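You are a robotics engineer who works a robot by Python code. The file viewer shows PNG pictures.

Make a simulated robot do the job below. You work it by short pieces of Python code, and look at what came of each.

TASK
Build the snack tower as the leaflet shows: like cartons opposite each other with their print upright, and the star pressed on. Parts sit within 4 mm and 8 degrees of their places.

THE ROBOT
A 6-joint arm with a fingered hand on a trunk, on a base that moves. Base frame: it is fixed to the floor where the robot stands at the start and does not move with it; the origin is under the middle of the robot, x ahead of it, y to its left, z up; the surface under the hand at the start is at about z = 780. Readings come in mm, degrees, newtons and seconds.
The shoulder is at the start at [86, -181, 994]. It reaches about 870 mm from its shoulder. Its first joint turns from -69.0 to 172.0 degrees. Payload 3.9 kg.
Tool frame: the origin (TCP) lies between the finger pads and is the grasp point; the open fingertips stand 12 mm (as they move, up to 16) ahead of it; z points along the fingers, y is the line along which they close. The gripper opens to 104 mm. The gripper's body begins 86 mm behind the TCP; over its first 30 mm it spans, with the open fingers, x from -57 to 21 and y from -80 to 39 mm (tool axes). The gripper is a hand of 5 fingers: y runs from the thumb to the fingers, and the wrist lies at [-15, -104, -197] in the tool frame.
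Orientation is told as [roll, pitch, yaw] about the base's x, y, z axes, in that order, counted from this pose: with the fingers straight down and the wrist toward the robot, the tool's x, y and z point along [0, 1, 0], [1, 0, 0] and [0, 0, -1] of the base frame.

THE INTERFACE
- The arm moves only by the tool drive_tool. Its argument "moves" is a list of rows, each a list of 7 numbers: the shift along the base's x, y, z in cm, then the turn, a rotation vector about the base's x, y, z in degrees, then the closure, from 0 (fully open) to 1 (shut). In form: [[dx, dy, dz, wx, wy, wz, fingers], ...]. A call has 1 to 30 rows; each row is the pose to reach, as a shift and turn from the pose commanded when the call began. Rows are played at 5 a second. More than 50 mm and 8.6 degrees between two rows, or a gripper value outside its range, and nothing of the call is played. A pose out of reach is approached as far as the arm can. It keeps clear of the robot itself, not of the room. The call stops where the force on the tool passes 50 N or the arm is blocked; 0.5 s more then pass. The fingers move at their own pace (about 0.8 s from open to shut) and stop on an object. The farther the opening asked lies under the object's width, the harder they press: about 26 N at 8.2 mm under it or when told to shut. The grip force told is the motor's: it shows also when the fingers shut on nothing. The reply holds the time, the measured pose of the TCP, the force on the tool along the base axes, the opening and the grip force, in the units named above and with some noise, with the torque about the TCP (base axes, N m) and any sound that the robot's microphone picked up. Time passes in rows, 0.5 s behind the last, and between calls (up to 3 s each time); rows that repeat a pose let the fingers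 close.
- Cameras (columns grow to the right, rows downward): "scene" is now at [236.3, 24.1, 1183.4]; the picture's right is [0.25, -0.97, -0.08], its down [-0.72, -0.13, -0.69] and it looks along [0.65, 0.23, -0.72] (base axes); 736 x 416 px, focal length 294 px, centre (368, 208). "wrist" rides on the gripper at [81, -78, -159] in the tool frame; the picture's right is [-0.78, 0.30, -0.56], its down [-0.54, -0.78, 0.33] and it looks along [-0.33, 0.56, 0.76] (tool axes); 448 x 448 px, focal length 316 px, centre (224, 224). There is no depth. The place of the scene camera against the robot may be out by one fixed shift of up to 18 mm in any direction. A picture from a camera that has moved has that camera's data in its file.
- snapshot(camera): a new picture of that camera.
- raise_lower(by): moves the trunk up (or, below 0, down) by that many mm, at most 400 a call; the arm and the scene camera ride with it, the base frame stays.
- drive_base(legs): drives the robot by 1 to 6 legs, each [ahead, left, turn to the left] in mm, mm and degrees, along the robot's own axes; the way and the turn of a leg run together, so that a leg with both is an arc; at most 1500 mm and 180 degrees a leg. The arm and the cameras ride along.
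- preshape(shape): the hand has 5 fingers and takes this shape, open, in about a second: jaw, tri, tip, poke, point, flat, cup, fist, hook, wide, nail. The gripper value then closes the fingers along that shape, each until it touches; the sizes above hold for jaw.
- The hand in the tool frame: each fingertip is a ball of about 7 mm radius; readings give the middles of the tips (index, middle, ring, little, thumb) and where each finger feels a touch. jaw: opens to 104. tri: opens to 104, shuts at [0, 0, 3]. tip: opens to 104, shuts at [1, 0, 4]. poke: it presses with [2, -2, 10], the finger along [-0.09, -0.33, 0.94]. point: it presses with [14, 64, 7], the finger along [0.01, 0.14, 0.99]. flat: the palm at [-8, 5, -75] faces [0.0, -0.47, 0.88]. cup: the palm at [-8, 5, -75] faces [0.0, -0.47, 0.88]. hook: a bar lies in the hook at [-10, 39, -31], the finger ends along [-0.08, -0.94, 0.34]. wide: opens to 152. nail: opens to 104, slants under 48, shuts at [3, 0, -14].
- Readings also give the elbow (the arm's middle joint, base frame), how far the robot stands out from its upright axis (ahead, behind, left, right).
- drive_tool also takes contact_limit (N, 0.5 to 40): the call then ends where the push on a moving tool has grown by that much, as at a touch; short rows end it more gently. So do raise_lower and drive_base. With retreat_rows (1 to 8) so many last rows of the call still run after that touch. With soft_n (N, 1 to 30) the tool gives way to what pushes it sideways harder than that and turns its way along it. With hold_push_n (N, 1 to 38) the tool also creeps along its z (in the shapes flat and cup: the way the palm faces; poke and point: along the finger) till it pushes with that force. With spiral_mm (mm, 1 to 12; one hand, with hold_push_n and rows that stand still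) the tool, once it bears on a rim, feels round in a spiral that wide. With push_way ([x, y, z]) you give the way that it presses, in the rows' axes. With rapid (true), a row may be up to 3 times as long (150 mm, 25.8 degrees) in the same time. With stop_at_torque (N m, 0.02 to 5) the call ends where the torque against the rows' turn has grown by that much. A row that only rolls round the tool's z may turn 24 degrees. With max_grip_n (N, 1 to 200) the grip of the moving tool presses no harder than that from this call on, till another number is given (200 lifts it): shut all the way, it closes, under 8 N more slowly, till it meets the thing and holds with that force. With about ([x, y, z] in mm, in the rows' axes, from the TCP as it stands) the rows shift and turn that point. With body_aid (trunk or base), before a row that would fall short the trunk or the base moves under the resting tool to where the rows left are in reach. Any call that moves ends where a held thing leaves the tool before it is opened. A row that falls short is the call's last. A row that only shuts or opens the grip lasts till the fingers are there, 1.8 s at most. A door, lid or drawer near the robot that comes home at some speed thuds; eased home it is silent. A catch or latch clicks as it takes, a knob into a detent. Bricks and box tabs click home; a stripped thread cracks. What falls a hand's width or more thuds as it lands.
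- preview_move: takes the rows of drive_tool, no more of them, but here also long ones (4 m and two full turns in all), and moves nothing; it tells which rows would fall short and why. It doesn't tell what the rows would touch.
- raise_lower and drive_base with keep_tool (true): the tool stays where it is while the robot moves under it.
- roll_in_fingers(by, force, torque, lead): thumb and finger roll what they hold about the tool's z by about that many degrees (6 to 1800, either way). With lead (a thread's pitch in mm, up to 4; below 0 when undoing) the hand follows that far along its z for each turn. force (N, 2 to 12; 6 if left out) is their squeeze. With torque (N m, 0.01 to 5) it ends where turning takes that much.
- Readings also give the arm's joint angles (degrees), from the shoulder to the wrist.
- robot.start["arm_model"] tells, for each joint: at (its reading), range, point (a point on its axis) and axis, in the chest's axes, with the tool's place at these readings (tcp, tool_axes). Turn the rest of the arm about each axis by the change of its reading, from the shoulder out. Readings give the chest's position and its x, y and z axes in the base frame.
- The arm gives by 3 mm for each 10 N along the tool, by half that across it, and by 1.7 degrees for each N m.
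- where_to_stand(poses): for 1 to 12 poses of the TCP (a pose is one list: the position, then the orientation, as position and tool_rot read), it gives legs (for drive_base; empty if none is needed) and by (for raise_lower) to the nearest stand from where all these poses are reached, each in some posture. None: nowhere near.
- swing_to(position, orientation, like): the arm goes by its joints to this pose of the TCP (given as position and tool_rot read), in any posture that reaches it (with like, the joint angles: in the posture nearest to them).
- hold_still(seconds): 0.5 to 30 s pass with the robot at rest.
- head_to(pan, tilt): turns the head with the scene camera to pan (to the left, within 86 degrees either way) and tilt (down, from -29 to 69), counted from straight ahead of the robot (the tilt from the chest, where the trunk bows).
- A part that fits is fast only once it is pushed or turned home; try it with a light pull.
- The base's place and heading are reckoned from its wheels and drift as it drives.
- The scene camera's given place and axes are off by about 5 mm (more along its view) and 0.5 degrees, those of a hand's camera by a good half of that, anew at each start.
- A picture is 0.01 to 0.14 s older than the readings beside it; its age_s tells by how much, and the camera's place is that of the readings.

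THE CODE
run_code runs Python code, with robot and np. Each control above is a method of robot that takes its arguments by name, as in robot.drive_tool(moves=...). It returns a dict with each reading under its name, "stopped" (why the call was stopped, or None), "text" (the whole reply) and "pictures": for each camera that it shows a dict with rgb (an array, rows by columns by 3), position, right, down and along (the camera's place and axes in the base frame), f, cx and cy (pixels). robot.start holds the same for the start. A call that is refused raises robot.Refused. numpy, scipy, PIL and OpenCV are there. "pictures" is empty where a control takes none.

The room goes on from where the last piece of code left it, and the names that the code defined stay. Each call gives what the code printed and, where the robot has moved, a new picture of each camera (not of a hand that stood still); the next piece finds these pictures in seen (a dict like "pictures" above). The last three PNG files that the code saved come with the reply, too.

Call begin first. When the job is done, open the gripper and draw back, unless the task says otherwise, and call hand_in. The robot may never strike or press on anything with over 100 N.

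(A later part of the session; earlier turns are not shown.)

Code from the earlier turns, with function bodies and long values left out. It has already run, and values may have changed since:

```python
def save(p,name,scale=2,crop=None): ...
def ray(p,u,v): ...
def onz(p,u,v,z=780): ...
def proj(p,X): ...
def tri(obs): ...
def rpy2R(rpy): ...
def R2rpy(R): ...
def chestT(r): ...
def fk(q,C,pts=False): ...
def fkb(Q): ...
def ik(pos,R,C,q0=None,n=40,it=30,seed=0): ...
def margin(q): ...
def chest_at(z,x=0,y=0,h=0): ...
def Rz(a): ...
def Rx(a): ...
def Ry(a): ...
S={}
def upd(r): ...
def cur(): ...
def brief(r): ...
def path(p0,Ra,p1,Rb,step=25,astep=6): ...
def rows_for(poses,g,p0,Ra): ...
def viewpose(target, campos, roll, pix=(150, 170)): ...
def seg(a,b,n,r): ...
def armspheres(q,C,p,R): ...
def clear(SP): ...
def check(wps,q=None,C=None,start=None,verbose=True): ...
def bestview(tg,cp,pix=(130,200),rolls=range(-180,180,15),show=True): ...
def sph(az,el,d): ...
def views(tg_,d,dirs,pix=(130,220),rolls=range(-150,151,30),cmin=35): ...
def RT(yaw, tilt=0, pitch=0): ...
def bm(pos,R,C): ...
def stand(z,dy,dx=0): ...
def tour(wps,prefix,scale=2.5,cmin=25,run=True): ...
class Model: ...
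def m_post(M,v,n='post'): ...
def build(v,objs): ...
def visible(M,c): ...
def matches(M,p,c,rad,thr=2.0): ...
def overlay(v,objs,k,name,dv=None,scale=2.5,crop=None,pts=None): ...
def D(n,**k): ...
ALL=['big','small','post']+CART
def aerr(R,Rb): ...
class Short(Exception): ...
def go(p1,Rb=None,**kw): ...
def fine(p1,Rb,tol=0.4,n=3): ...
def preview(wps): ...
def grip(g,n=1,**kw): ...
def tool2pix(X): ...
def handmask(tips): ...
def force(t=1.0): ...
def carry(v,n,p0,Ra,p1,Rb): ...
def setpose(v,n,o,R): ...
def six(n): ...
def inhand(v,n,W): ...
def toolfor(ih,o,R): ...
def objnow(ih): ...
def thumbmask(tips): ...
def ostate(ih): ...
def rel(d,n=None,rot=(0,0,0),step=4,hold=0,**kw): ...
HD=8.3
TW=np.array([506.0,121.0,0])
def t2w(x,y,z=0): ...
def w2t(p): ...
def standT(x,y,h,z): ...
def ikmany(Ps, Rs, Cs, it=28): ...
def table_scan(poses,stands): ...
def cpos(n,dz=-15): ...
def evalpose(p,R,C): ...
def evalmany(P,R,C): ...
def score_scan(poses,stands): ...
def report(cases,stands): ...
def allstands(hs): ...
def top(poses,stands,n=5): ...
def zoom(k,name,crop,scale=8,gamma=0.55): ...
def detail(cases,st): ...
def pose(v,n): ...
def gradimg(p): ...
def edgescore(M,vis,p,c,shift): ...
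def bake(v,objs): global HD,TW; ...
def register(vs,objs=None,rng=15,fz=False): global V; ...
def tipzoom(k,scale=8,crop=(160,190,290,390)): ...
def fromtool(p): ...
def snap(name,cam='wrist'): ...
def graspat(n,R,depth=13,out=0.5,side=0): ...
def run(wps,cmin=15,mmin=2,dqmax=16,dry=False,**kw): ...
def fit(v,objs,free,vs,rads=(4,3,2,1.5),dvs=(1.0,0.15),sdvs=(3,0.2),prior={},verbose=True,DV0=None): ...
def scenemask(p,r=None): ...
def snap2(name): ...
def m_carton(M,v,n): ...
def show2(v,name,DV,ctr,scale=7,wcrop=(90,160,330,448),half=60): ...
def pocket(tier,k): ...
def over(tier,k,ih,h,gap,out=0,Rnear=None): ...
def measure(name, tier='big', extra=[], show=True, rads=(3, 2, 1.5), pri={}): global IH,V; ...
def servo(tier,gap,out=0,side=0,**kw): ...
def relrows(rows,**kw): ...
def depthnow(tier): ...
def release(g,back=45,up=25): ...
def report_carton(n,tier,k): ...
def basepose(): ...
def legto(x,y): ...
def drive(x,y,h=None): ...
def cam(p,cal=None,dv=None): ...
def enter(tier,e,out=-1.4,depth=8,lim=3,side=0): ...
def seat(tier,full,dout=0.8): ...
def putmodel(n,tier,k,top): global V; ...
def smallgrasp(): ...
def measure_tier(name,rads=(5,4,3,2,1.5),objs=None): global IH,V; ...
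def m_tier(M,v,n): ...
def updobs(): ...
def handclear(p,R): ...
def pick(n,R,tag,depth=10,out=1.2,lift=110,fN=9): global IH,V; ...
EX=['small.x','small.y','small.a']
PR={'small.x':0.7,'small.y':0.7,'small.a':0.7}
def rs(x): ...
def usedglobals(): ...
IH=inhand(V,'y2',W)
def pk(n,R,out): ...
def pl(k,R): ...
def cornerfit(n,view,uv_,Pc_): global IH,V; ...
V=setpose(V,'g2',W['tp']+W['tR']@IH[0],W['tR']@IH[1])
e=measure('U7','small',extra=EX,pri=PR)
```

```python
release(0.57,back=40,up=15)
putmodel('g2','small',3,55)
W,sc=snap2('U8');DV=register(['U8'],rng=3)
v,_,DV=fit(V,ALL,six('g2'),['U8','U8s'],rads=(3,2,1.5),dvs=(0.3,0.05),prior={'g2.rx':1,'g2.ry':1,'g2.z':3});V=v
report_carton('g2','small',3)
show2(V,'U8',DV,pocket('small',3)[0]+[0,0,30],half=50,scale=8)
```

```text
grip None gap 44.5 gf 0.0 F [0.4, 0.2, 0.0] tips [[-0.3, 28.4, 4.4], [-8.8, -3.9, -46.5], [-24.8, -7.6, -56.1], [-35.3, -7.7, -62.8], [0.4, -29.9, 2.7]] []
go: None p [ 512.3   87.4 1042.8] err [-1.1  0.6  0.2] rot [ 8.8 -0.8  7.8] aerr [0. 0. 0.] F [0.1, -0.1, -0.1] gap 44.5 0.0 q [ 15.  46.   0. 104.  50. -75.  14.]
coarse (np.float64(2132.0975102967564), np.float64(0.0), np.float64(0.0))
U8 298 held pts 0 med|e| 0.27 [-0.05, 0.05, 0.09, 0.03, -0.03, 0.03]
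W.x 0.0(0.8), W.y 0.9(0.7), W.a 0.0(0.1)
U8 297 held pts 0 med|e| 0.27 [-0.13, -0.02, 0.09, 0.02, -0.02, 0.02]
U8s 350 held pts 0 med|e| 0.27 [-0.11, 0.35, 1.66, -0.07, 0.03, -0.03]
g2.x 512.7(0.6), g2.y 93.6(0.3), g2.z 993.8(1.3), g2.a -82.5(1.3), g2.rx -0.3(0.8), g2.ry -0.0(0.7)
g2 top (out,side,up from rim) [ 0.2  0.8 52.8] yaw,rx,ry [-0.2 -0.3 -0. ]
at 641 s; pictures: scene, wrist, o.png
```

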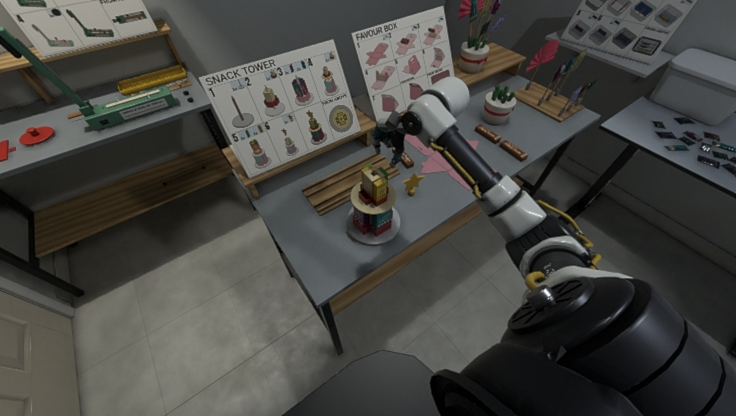

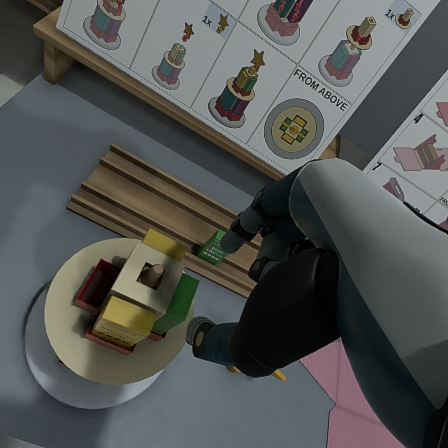

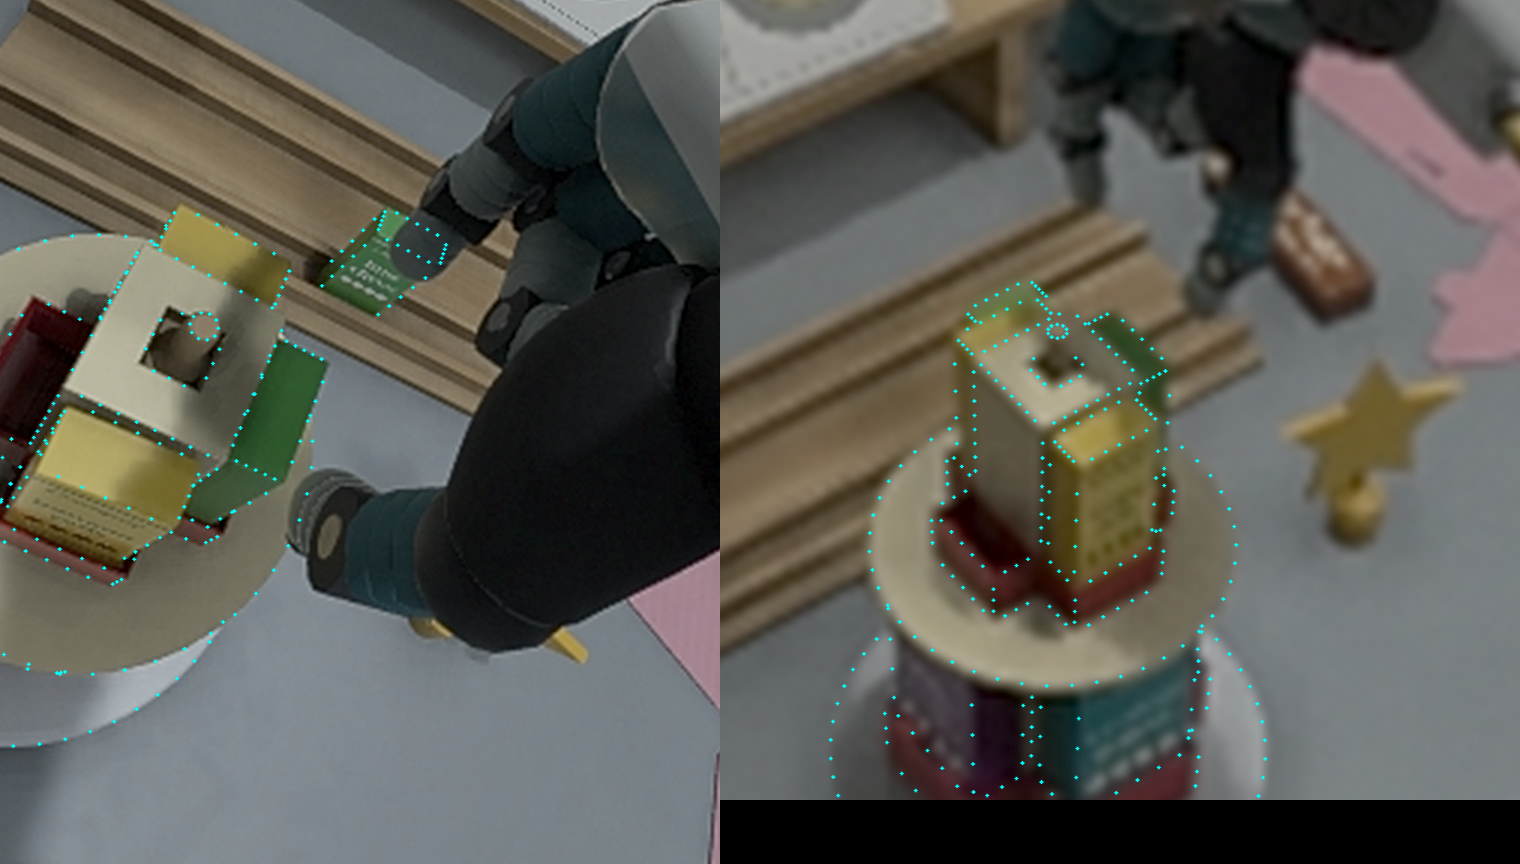

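```python
RC=RT(90,10);RA=RT(90,-15)
cases={'g1A':pk('g1',RA,1.2)}
for st in [(-470,-65,42),(-470,0,35),(-470,100,25),(-470,100,35),(-470,200,20),(-470,200,35),(-480,300,20),(-480,300,35)]: detail(cases,st)
print(cur(),w2t(cur()[0]))
```

```text
stand (-470, -65, 42) [1000, 1070, 1140, 1210, 1280, 1346]
       g1A  -99  -99  -99  -99   31   38
stand (-470, 0, 35) [1000, 1070, 1140, 1210, 1280, 1346]
       g1A  -99  -99  -99  -99   36   42
stand (-470, 100, 25) [1000, 1070, 1140, 1210, 1280, 1346]
       g1A  -99  -99   38   36   38   39
stand (-470, 100, 35) [1000, 1070, 1140, 1210, 1280, 1346]
       g1A  -99  -99  -99  -99  -99   45
stand (-470, 200, 20) [1000, 1070, 1140, 1210, 1280, 1346]
       g1A  -99   19   26   27   30   32
stand (-470, 200, 35) [1000, 1070, 1140, 1210, 1280, 1346]
       g1A  -99  -99  -99  -99  -99  -99
stand (-480, 300, 20) [1000, 1070, 1140, 1210, 1280, 1346]
       g1A  -99    6   14   18   18  -99
stand (-480, 300, 35) [1000, 1070, 1140, 1210, 1280, 1346]
       g1A  -99  -99  -99  -99  -99  -99
(array([ 512.4,   87.1, 1042.7]), array([[-0.1,  1. , -0. ],
       [ 1. ,  0.1,  0.2],
       [ 0.2,  0. , -1. ]])) [  -1.3  -33.8 1042.7]
at 641 s; pictures: none, as the robot has not moved
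```

```python
run([(t2w(-5,-50,1100),RT(5,8)),(t2w(-15,-60,1135),RT(45,-10))])
W,sc=snap2('V0')
drive(-475,100)
W,sc=snap2('V1');print(w2t(cur()[0]))
```

```text
[ 511.   70. 1100.] [ 8.  0. 13.] q [ 22.  52.   0. 102.  59. -81.   8.] marg 34 dq 3 arm post 161 hand post 46
   [ 503.   59. 1135.] [-10.   0.  53.] q [ 27.  56.   0. 100.  75. -87. -36.] marg 28 dq 6 arm post 205 hand post 84
at [ 503.8   59.5 1133.7] [-10.3  -0.1  53.4] [ 26.  57.   0. 102.  75. -86. -34.] gap 44.5
None (array([-467.9,  102.5]), np.float64(-0.9854302236825765)) [537.0, 318.0, 296.0, 544.0] [571.5, -210.0, 1132.4]
[  13.  -335.4 1134. ]
at 648 s; pictures: scene, wrist
```

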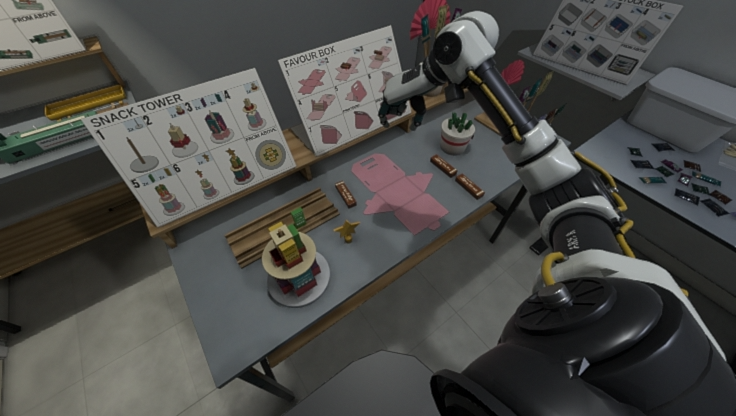

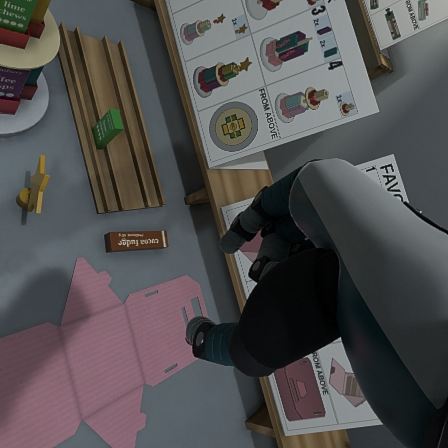

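```python
drive(None,None,25)
print(w2t(cur()[0]))
pg=graspat('g1',RA,10,1.2)
wps=[(pg+[0,0,170],RT(85,-12)),(pg+[0,0,110],RA)]
run(wps+[(pg,RA)],dry=True,cmin=5)
run(wps)
W,sc=snap2('V2');DV=register(['V2'],rng=20)
overlay(V,ALL,'V2','w.png',DV['V2'],scale=2.2);
```

```text
None (array([-470.7,  104.9]), np.float64(25.91456977631743)) [538.0, 302.0, 284.0, 543.0] [678.4, 71.9, 1133.4]
[ 160.8  -72.7 1133.4]
   [ 661.   59. 1032.] [-12.   0.  93.] q [ 14.  56.   0.  96.  81. -77. -57.] marg 32 dq 5 arm post 193 hand small 125
   [661.  59. 972.] [-15.   0.  98.] q [ 12.  51.   0.  91.  79. -74. -69.] marg 39 dq 4 arm small 156 hand big 93
   [661.  59. 862.] [-15.   0.  98.] q [ 14.  39.   0.  74.  72. -70. -84.] marg 42 dq 4 arm star 94 hand big 53
   [ 661.   59. 1032.] [-12.   0.  93.] q [ 14.  56.   0.  96.  81. -77. -57.] marg 32 dq 5 arm post 193 hand small 125
   [661.  59. 972.] [-15.   0.  98.] q [ 12.  51.   0.  91.  79. -74. -69.] marg 39 dq 4 arm small 156 hand big 93
at [660.7  59.5 971.6] [-14.8  -0.1  98.4] [ 12.  51.   0.  92.  79. -74. -69.] gap 44.5
coarse (np.float64(1173.1006461939455), np.float64(1.0), np.float64(-0.5))
V2 183 held pts 0 med|e| 0.23 [0.05, -0.01, -0.04, -0.03, -0.03, 0.0]
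W.x 0.3(0.8), W.y -0.9(0.8), W.a 0.5(0.1)
at 653 s; pictures: scene, wrist, w.png
```

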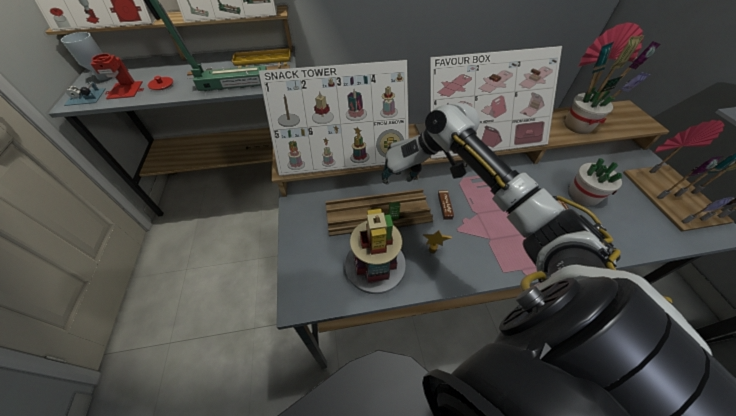

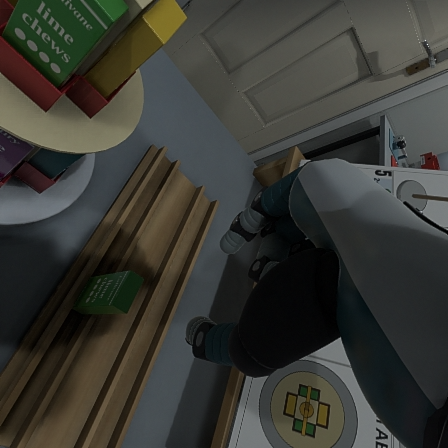

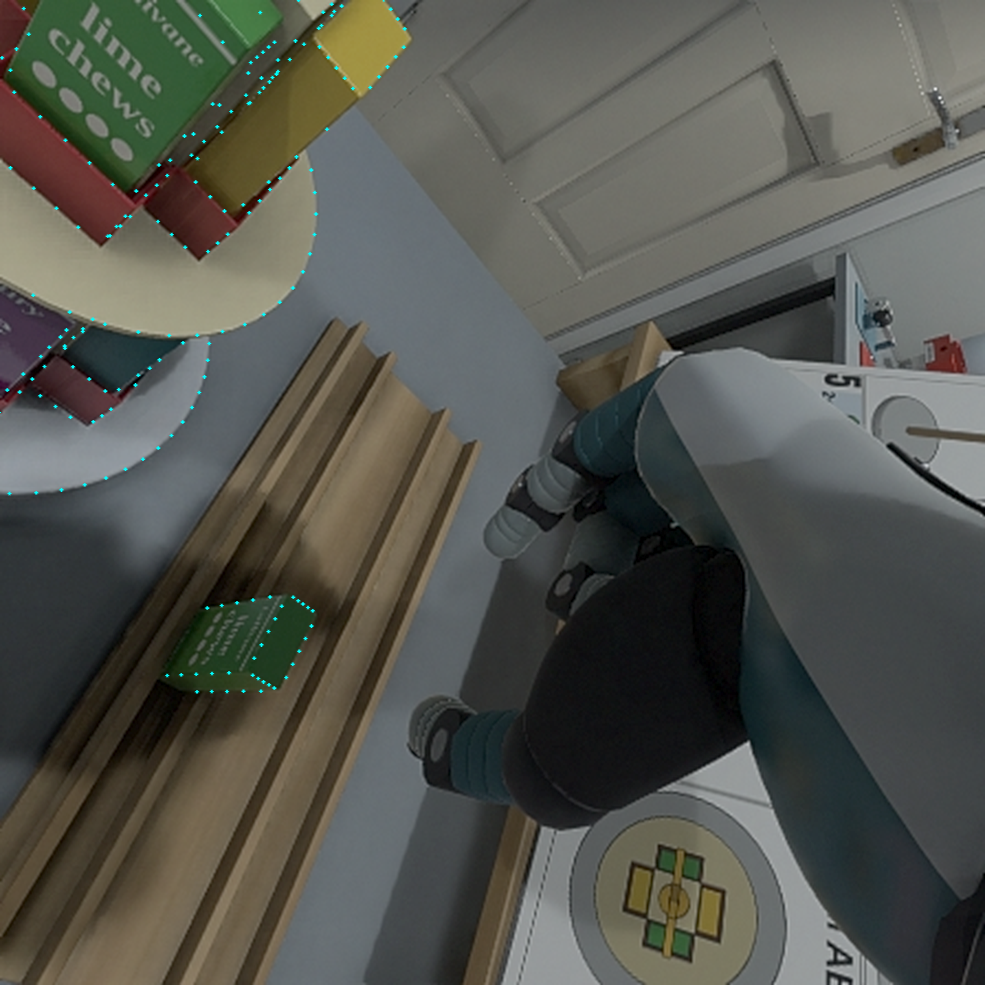

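```python
pg=graspat('g1',RA,10,1.2)
run([(pg+[0,0,42],RA)],cmin=10,step=15,contact_limit=4)
W=snap('V3');DV=register(['V3'],rng=4)
v,_,DV=fit(V,ALL,['g1.x','g1.y','g1.z','g1.a'],['V3'],rads=(3,2,1.5),dvs=(0.3,0.05),prior={'g1.z':1,'g1.a':1.5});V=v
overlay(V,ALL,'V3','w.png',DV['V3'],scale=2.2);
```

```text
[661.  59. 904.] [-15.   0.  98.] q [ 13.  43.   0.  81.  74. -72. -79.] marg 41 dq 4 arm small 125 hand big 64
at [660.7  59.1 902.5] [-15.3   0.   98.3] [ 12.  44.   0.  83.  74. -71. -78.] gap 44.5
coarse (np.float64(956.1398721859518), np.float64(0.5), np.float64(0.5))
V3 133 held pts 0 med|e| 0.22 [0.84, -0.21, -0.73, 0.02, 0.04, 0.01]
W.x 0.2(0.8), W.y 1.1(0.8), W.a 0.0(0.1)
V3 132 held pts 0 med|e| 0.22 [0.66, -0.32, -0.15, 0.02, 0.04, 0.04]
g1.x 663.8(0.5), g1.y 60.7(0.5), g1.z 867.7(0.8), g1.a 9.0(0.8)
at 657 s; pictures: scene, wrist, w.png
```

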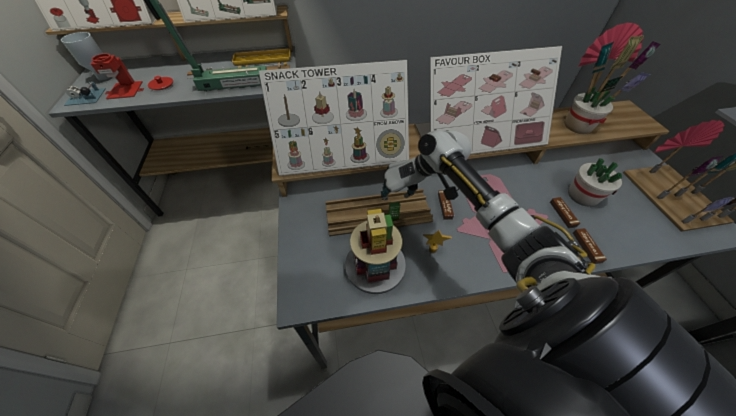

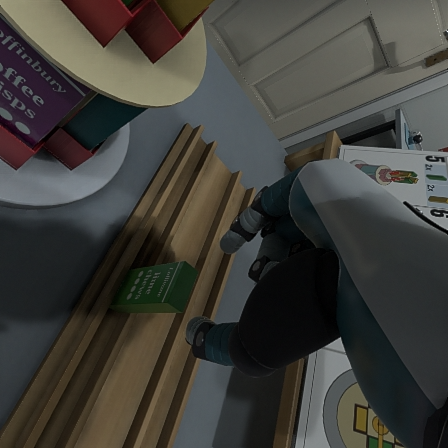

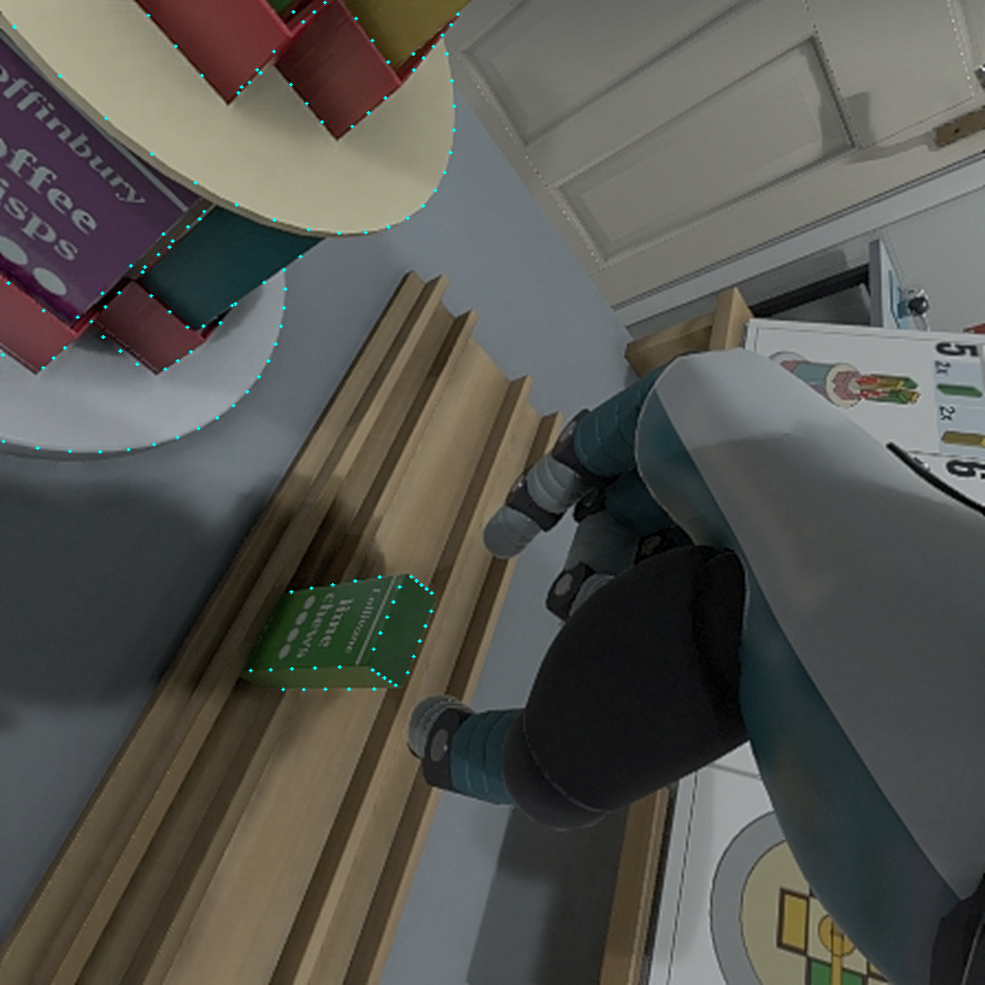

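```python
pick('g1',RA,'V4',out=1.2)
```

```text
wanted shift [-2.4 -0.6  0.8] [-2.4 -0.2  0.8]
wanted shift [ 0.5 -0.3  0.5] [ 0.5 -0.4  0.5]
grip None gap 26.0 gf 9.0 F [0.3, 0.4, 0.5] tips [[0.5, 18.7, 3.8], [-7.6, -3.1, -57.6], [-25.0, -6.3, -63.7], [-36.2, -5.1, -69.6], [0.1, -22.9, 3.8]] ['touch: [[0.6, 14.3, 4.2], -, -, -, [-0.1, -18.0, 3.4]]']
V4b 85 held pts 85 med|e| 0.12 [0.0, -0.0, -0.0, -0.0, 0.0, -0.0]
g1.x 663.7(0.4), g1.y 58.1(0.5), g1.z 867.5(0.5), g1.a 9.3(0.5), g1.rx 0.1(0.2), g1.ry 0.5(0.2)
[-0.  -0.1 -0.5]
[ 0.1  0.3 -0.6]
V4c 88 held pts 88 med|e| 0.17 [0.0, -0.0, -0.0, -0.0, 0.0, -0.0]
g1.x 660.5(0.5), g1.y 56.1(0.4), g1.z 974.5(0.5), g1.a 8.8(0.5), g1.rx 0.5(0.2), g1.ry 1.2(0.2)
in hand [-4.7 -2.1 -5.2] ([660.4, 55.8, 974.0], [8.9, 0.4, 1.2]) tips in carton frame [[ -2.4  20.7 -10.3]
 [ -4.2 -21.2  -9.3]]
at 669 s; pictures: scene, wrist, w1.png
```

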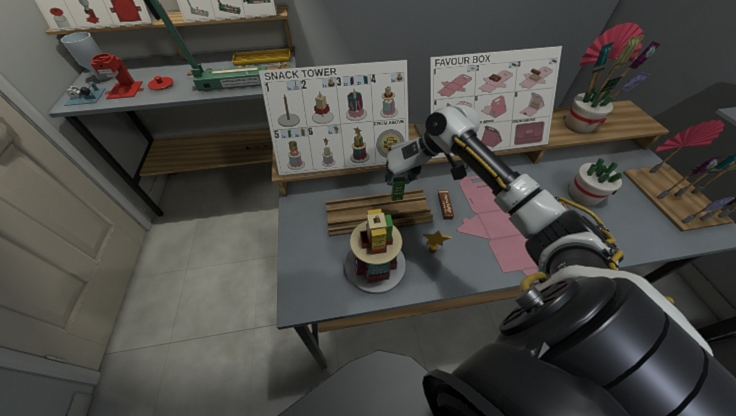

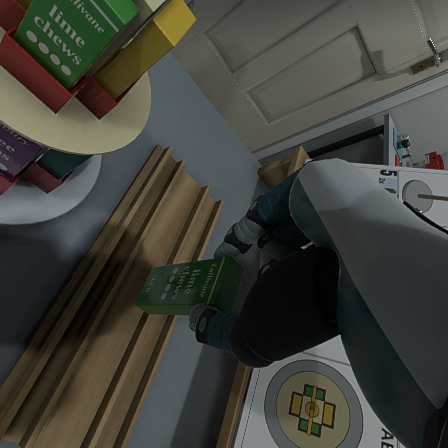

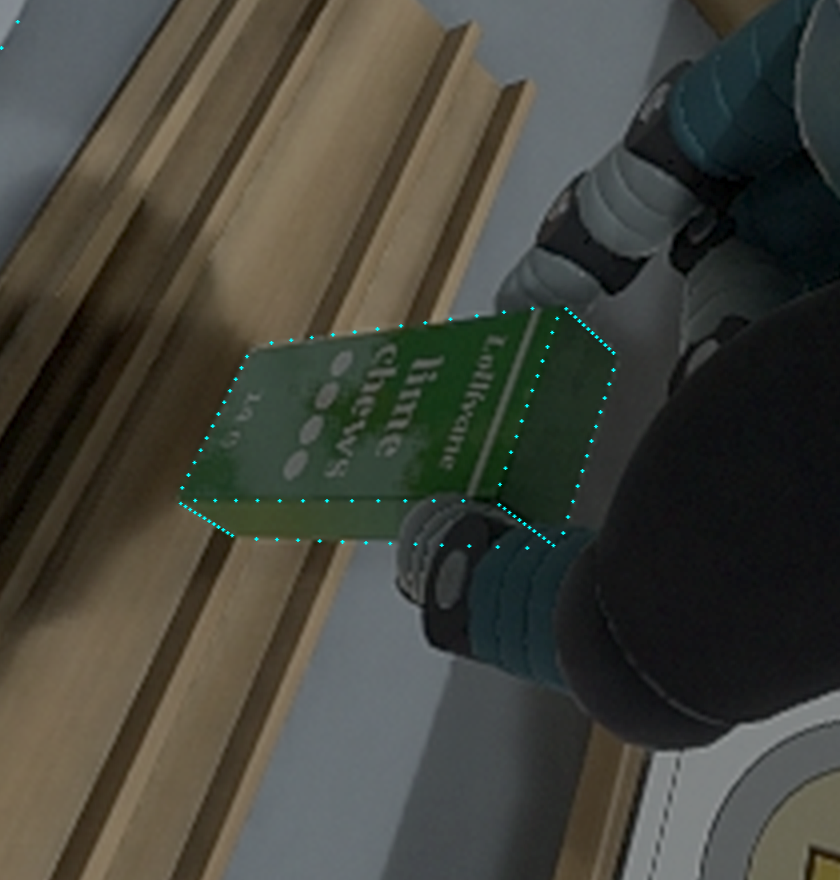

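```python
run([(t2w(155,-75,1040),RT(82,-15)),(t2w(165,-60,1140),RT(62,-15))])
drive(None,None,0)
print(w2t(cur()[0]))
drive(-478,505)
print(w2t(cur()[0]),S['r']['finger_gap'])
W=snap('V5');V=setpose(V,'g1',W['tp']+W['tR']@IH[0],W['tR']@IH[1])
```

```text
[ 674.   70. 1040.] [-15.   0.  91.] q [ 16.  53.   0.  97.  75. -76. -55.] marg 39 dq 4 arm post 161 hand big 101
   [ 681.   87. 1140.] [-15.   0.  71.] q [ 25.  52.   0. 107.  61. -85. -25.] marg 30 dq 7 arm post 203 hand small 149
at [ 682.6   86.1 1138.5] [-14.8   0.1  70.6] [ 25.  53.   0. 107.  61. -85. -25.] gap 25.5
None (array([-466. ,  108.3]), np.float64(-0.29027307430425964)) [541.0, 317.0, 296.0, 524.0] [586.7, -191.0, 1137.5]
[  28.9 -320.1 1137.5]
None (array([-478.4,  508.3]), np.float64(-0.4902730743042589)) [542.0, 317.0, 296.0, 522.0] [515.8, 200.0, 1138.9]
[  18.6   77.2 1138.9] 25.2
at 676 s; pictures: scene, wrist
```

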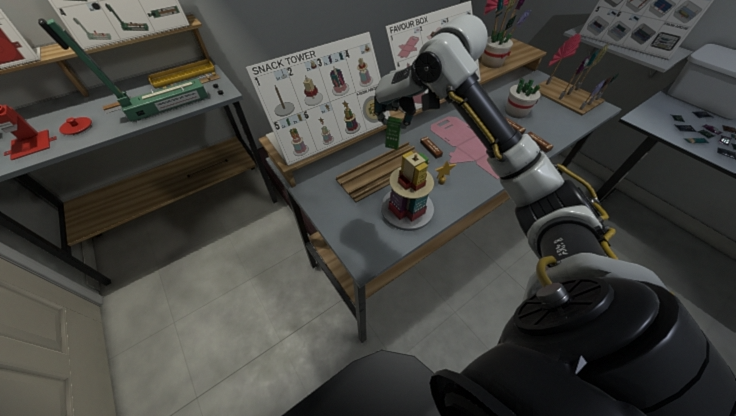

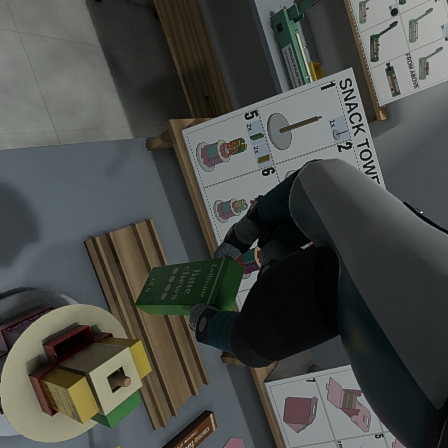

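```python
DV=register(['V5'],rng=15)
V=setpose(V,'g1',W['tp']+W['tR']@IH[0],W['tR']@IH[1])
overlay(V,ALL,'V5','w.png',DV['V5'],scale=3.5,crop=(0,200,280,448));print(basepose(),TW,HD)
S['k']=1
ph,Rh=over('small',1,IH,77.3,20,out=7,Rnear=RT(0,-15));Rk=pocket('small',1)[1]
pf,Rf=over('small',1,IH,77.3,-24,out=0,Rnear=RT(0,-15))
wps=[(ph+Rk[:,0]*40+[0,0,60],Rh),(ph+Rk[:,0]*15,Rh),(ph,Rh)]
run(wps+[(pf,Rf)],dry=True,cmin=-5)
```

```text
coarse (np.float64(1892.1342434104772), np.float64(0.0), np.float64(3.0))
V5 250 held pts 0 med|e| 0.23 [-0.59, 0.15, 0.52, -0.02, -0.02, -0.03]
W.x -0.5(0.9), W.y 3.7(0.8), W.a -0.1(0.2)
(array([-479.4,  503.6]), np.float64(-0.39084801424789894)) [508.8 124.6   0. ] 8.6908480142479
   [ 499.  202. 1092.] [-16.   1.   8.] q [ 21.  34.   0. 112.  20. -95.   2.] marg 20 dq 6 arm post 199 hand post 92
   [ 503.  177. 1032.] [-16.   1.   8.] q [ 14.  36.   0. 106.  21. -82.   2.] marg 25 dq 4 arm post 137 hand small 36
   [ 505.  162. 1032.] [-16.   1.   8.] q [ 13.  39.   0. 105.  23. -80.   2.] marg 35 dq 3 arm post 132 hand small 26
   [506. 155. 988.] [-16.   1.   8.] q [ 11.  37.   0. 100.  21. -74.   1.] marg 38 dq 3 arm post 91 hand post 7
at 676 s; pictures: scene, wrist, w.png
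```

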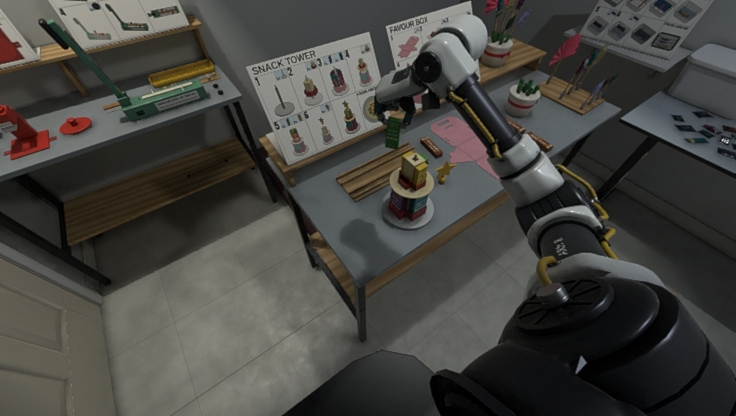

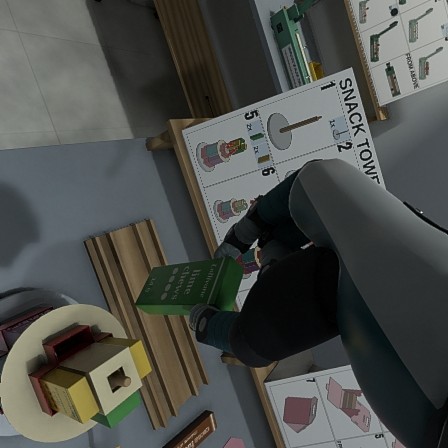

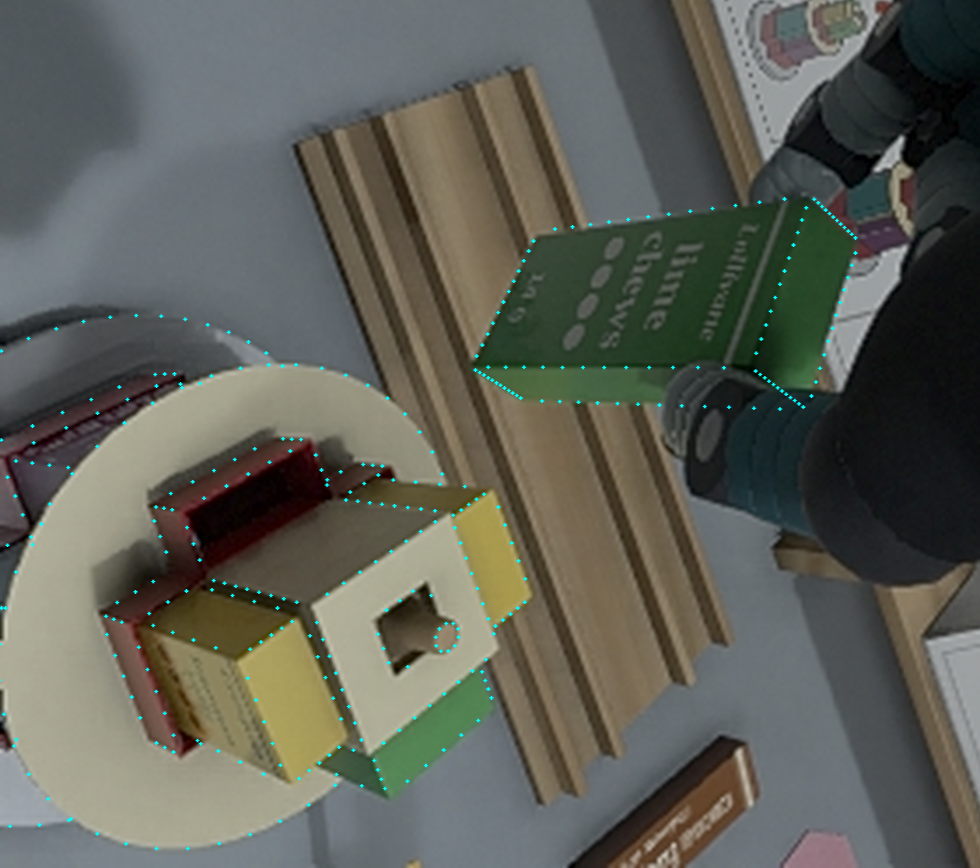

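```python
run(wps[:2],cmin=10,step=15)
run(wps[2:],cmin=10,step=6,contact_limit=4)
e=measure('V6','small',extra=EX,pri=PR)
```

```text
[ 499.  202. 1092.] [-16.   1.   8.] q [ 21.  34.   0. 112.  20. -95.   2.] marg 20 dq 6 arm post 199 hand post 92
   [ 503.  177. 1032.] [-16.   1.   8.] q [ 14.  36.   0. 106.  21. -82.   2.] marg 25 dq 4 arm post 137 hand small 36
at [ 504.6  177.2 1032.3] [-15.7   0.6   7.9] [ 13.  37.   0. 107.  21. -82.   3.] gap 25.2
   [ 505.  162. 1032.] [-16.   1.   8.] q [ 14.  39.   0. 105.  23. -80.   2.] marg 35 dq 3 arm post 132 hand small 26
at [ 503.5  161.9 1031.3] [-16.1   0.8   7.3] [ 13.  39.   0. 106.  23. -81.   3.] gap 25.2
V6 305 held pts 91 med|e| 0.23 [-0.0, -0.0, -0.0, 0.02, 0.0, 0.01]
V6s 279 held pts 40 med|e| 0.31 [0.24, 0.7, -0.84, -0.06, -0.02, 0.04]
g1.x 502.6(0.3), g1.y 158.4(0.4), g1.z 1038.1(0.4), g1.a -82.5(0.5), g1.rx -0.5(0.2), g1.ry 0.6(0.2), W.x 0.3(0.3), W.y 0.5(0.3), W.z 0.3(0.3), W.a -0.2(0.2), small.x 507.9(0.1), small.y 125.1(0.2), small.a 8.4(0.3)
bottom in pocket frame (out,side,up) [ 6.5  1.5 19.5] yaw,rx,ry [-0.7  0.5 -0.6]
at 682 s; pictures: scene, wrist, o.png
```

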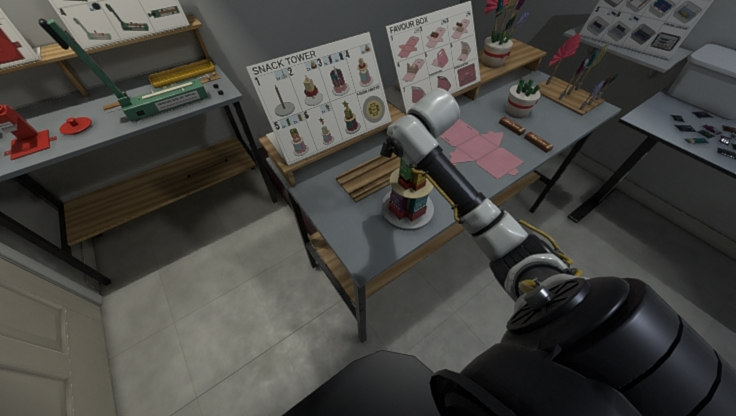

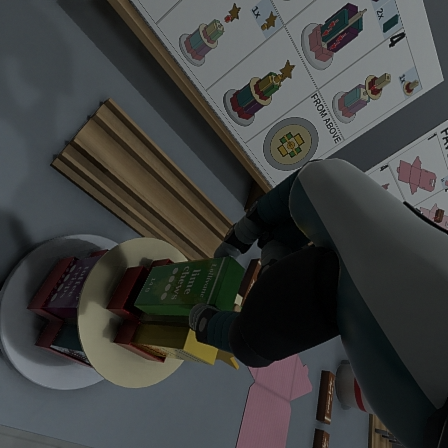

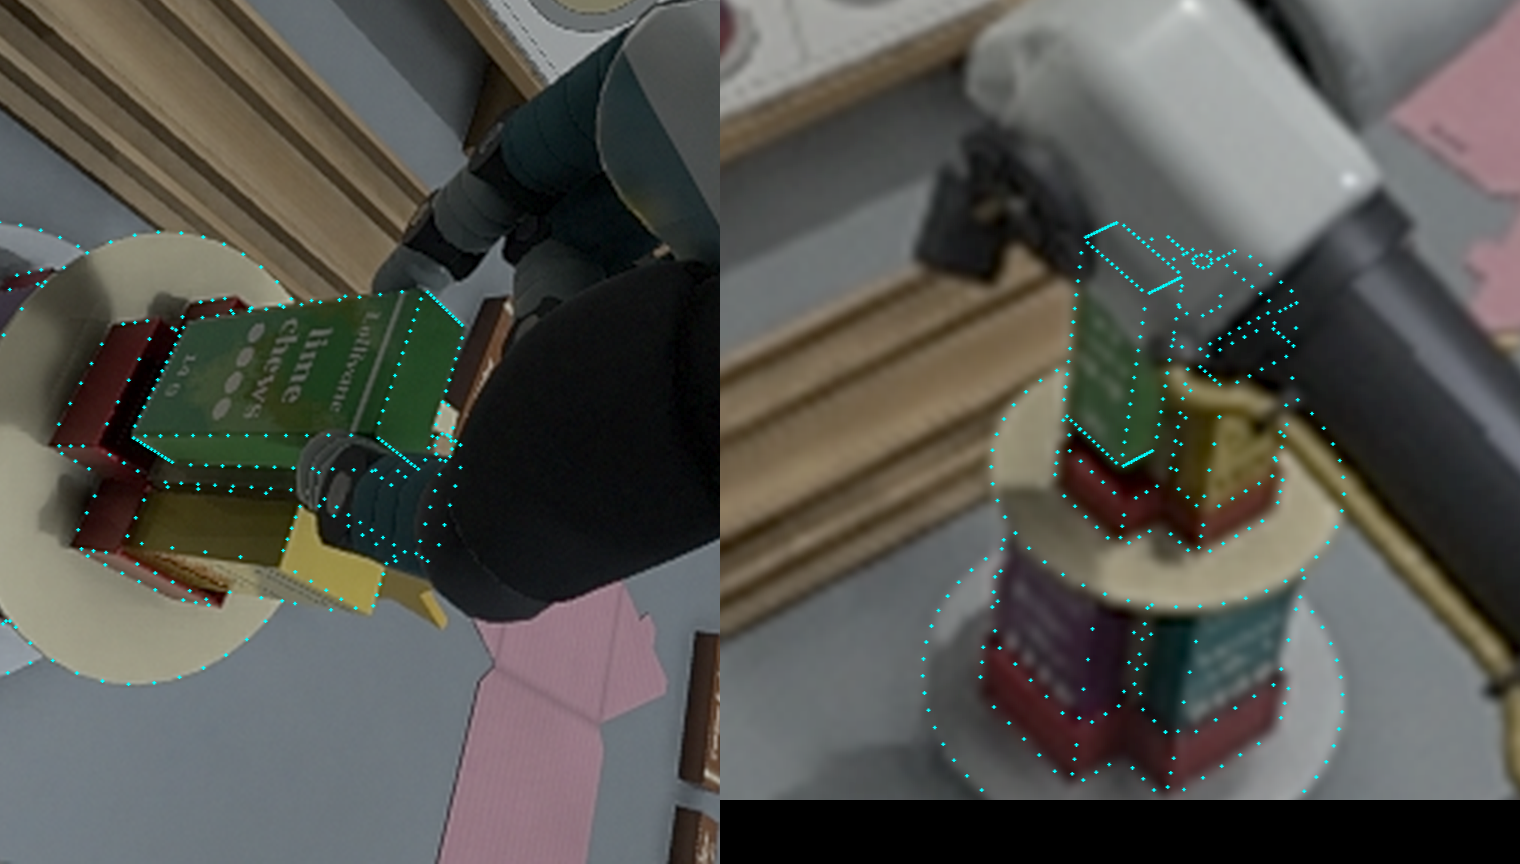

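```python
servo('small',5,out=0.2)
e=measure('V7','small',extra=EX,pri=PR)
```

```text
moved [  1.6  -5.4 -14.5] None F [-0.1  0.1  0.1]
V7 313 held pts 95 med|e| 0.22 [0.0, -0.0, -0.0, 0.02, -0.0, 0.02]
V7s 248 held pts 34 med|e| 0.26 [1.0, 1.49, 0.62, -0.04, 0.01, 0.02]
g1.x 503.4(0.3), g1.y 151.9(0.4), g1.z 1023.2(0.4), g1.a -82.1(0.5), g1.rx -0.0(0.2), g1.ry 0.1(0.2), W.x -0.3(0.3), W.y -1.1(0.3), W.z -0.2(0.2), W.a -0.1(0.1), small.x 508.0(0.1), small.y 125.8(0.2), small.a 8.4(0.3)
bottom in pocket frame (out,side,up) [0.  0.4 4.8] yaw,rx,ry [-0.4  0.  -0.1]
at 684 s; pictures: scene, wrist, o.png
```

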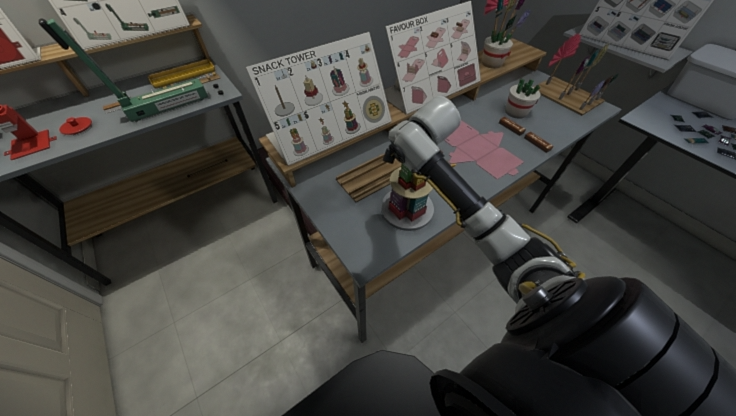

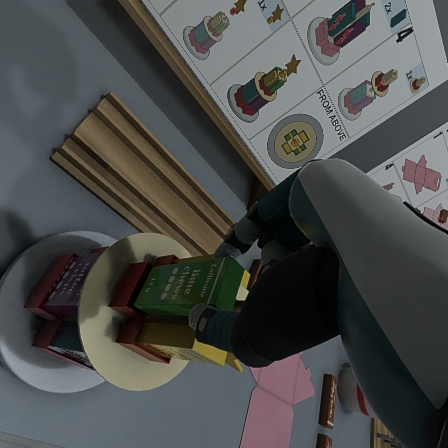

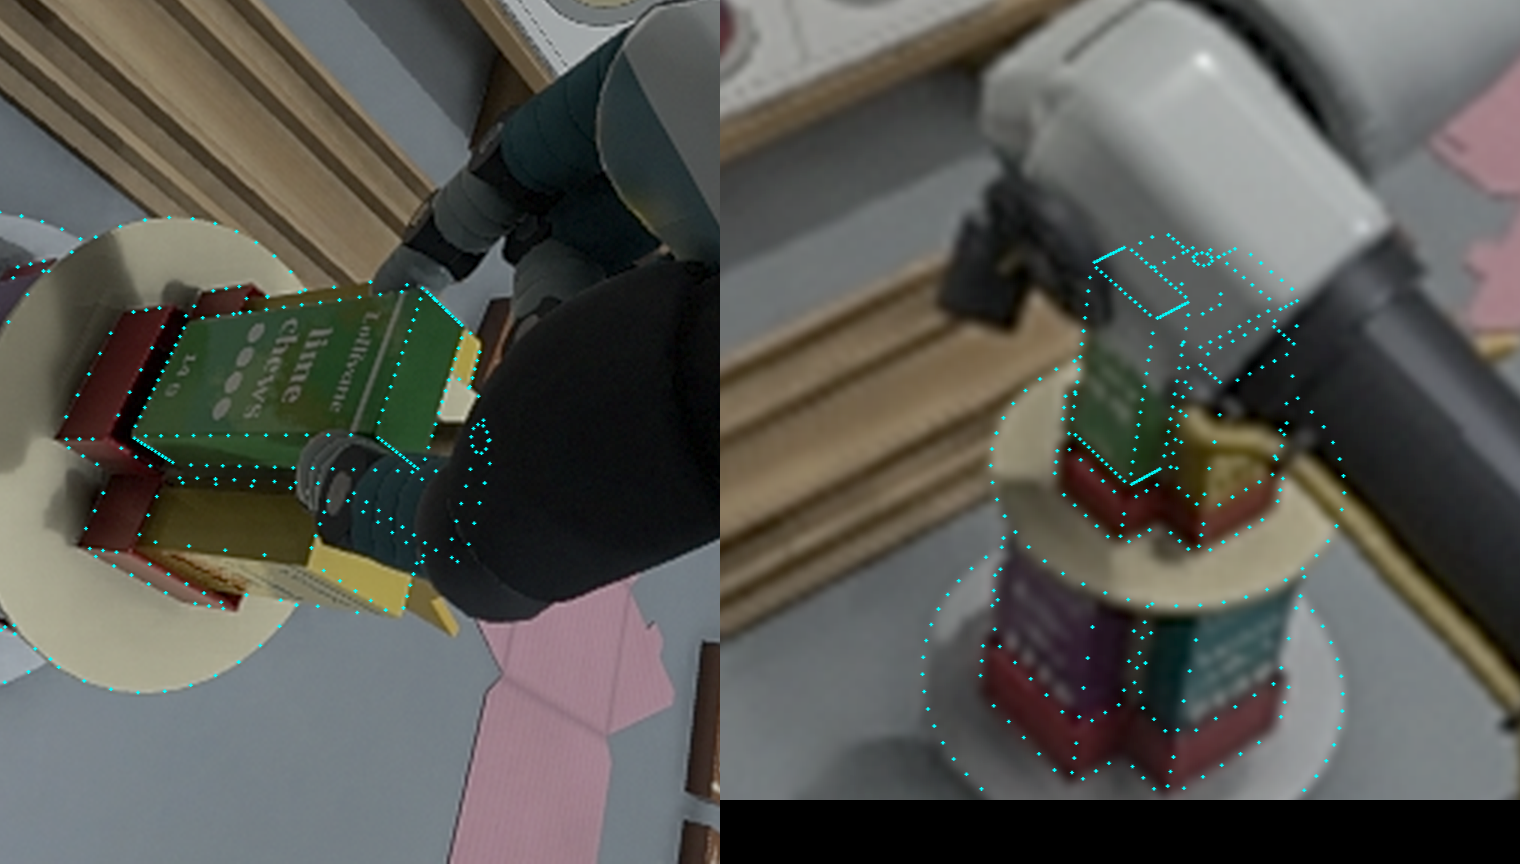

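```python
r=enter('small',e,out=-0.8,depth=6,lim=2.5)
e=measure('V8','small',extra=EX,pri=PR)
```

```text
enter None [ 0.1  0.  -0.2] [0.0, 0.01, 0.01] [ 0.3  0.  -5.2]
V8 282 held pts 68 med|e| 0.24 [-0.0, -0.0, -0.0, 0.0, 0.01, 0.01]
V8s 204 held pts 11 med|e| 0.33 [1.44, 0.33, -0.64, -0.04, -0.01, 0.05]
g1.x 504.2(0.4), g1.y 151.9(0.5), g1.z 1012.6(0.5), g1.a -81.2(0.6), g1.rx -0.0(0.3), g1.ry -0.2(0.6), W.x 0.3(0.3), W.y -0.2(0.3), W.z 0.5(0.3), W.a 0.0(0.2), small.x 507.6(0.1), small.y 124.8(0.2), small.a 8.4(0.3)
bottom in pocket frame (out,side,up) [-0.2 -0.3 -6.3] yaw,rx,ry [0.4 0.  0.2]
at 687 s; pictures: scene, wrist, o.png
```

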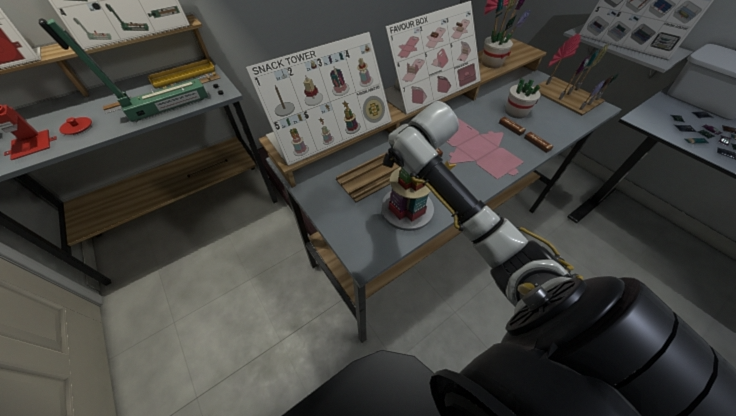

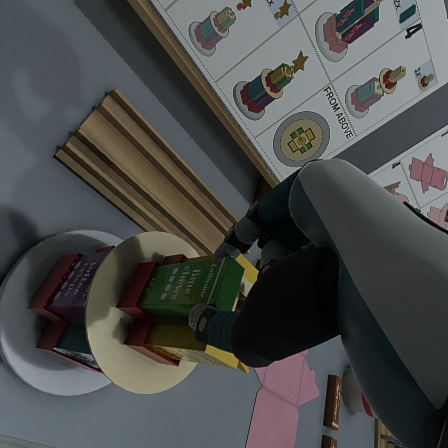

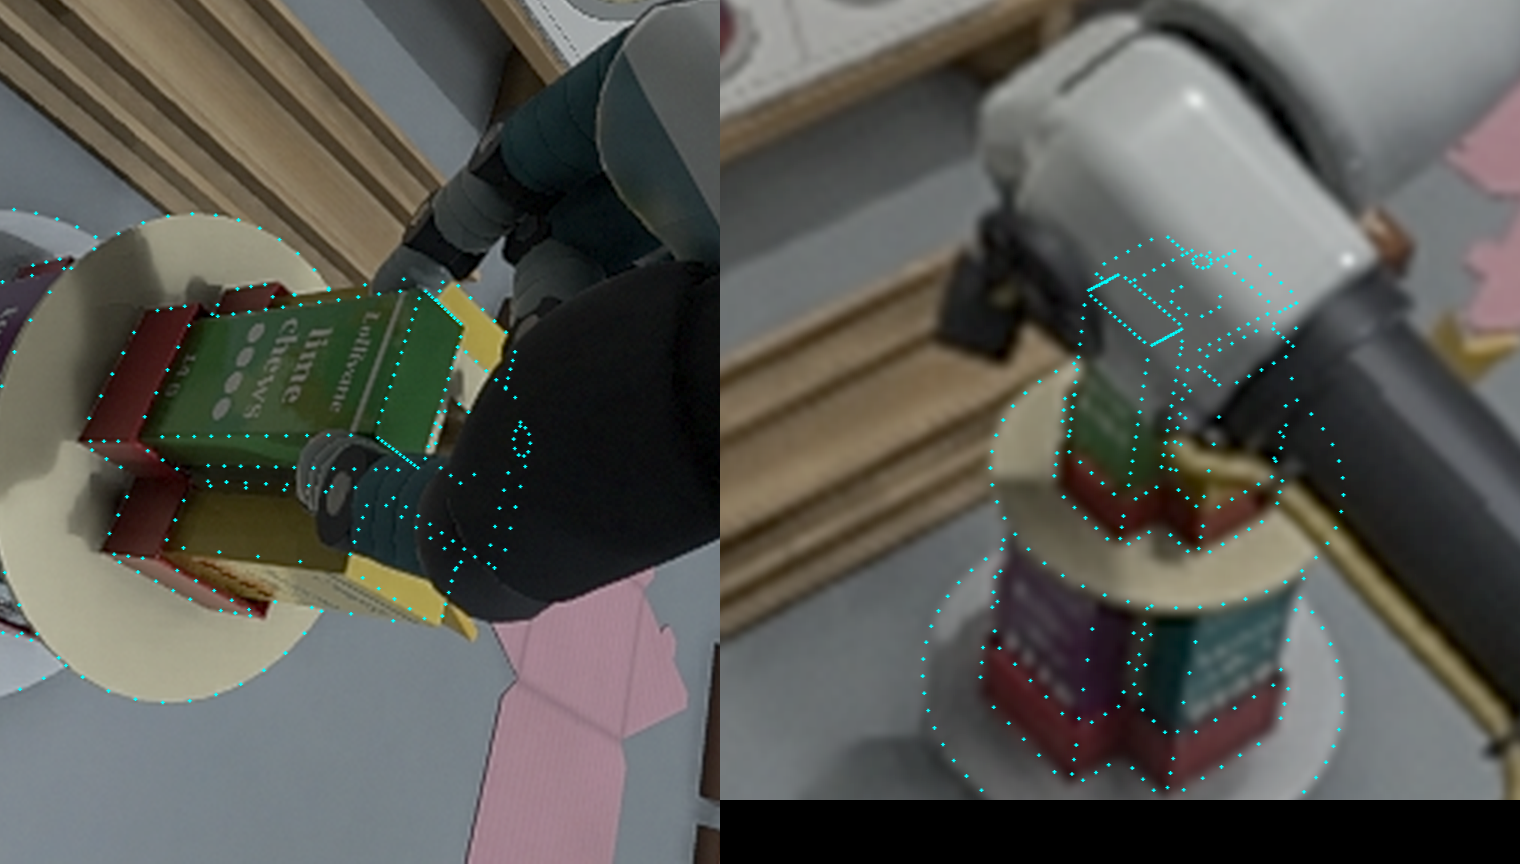

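```python
d,F=seat('small',22,dout=0.2)
e=measure('V9','small',extra=EX,pri=PR)
```

```text
seat stopped in row 8: the force on the tool changed by as much as was asked; the commanded pose now lies on the row's line, as far along as the tool got [-0.2  0.3  0.5] [  0.   -1.9 -21.7]
seat2 None [-0.2 -0.2  3.5] [ -0.1  -1.9 -22.2]
V9 270 held pts 62 med|e| 0.24 [-0.0, 0.0, 0.0, 0.02, -0.01, 0.03]
V9s 177 held pts 8 med|e| 0.29 [0.74, 0.27, -0.03, -0.03, -0.03, 0.03]
g1.x 504.9(0.4), g1.y 152.6(0.5), g1.z 997.2(0.5), g1.a -80.7(0.6), g1.rx -0.0(0.3), g1.ry -0.0(0.6), W.x 0.4(0.3), W.y 1.0(0.3), W.z 0.4(0.3), W.a 0.0(0.2), small.x 508.0(0.2), small.y 124.3(0.2), small.a 8.5(0.3)
bottom in pocket frame (out,side,up) [ -0.   -0.6 -22.1] yaw,rx,ry [0.8 0.  0. ]
at 692 s; pictures: scene, wrist, o.png
```

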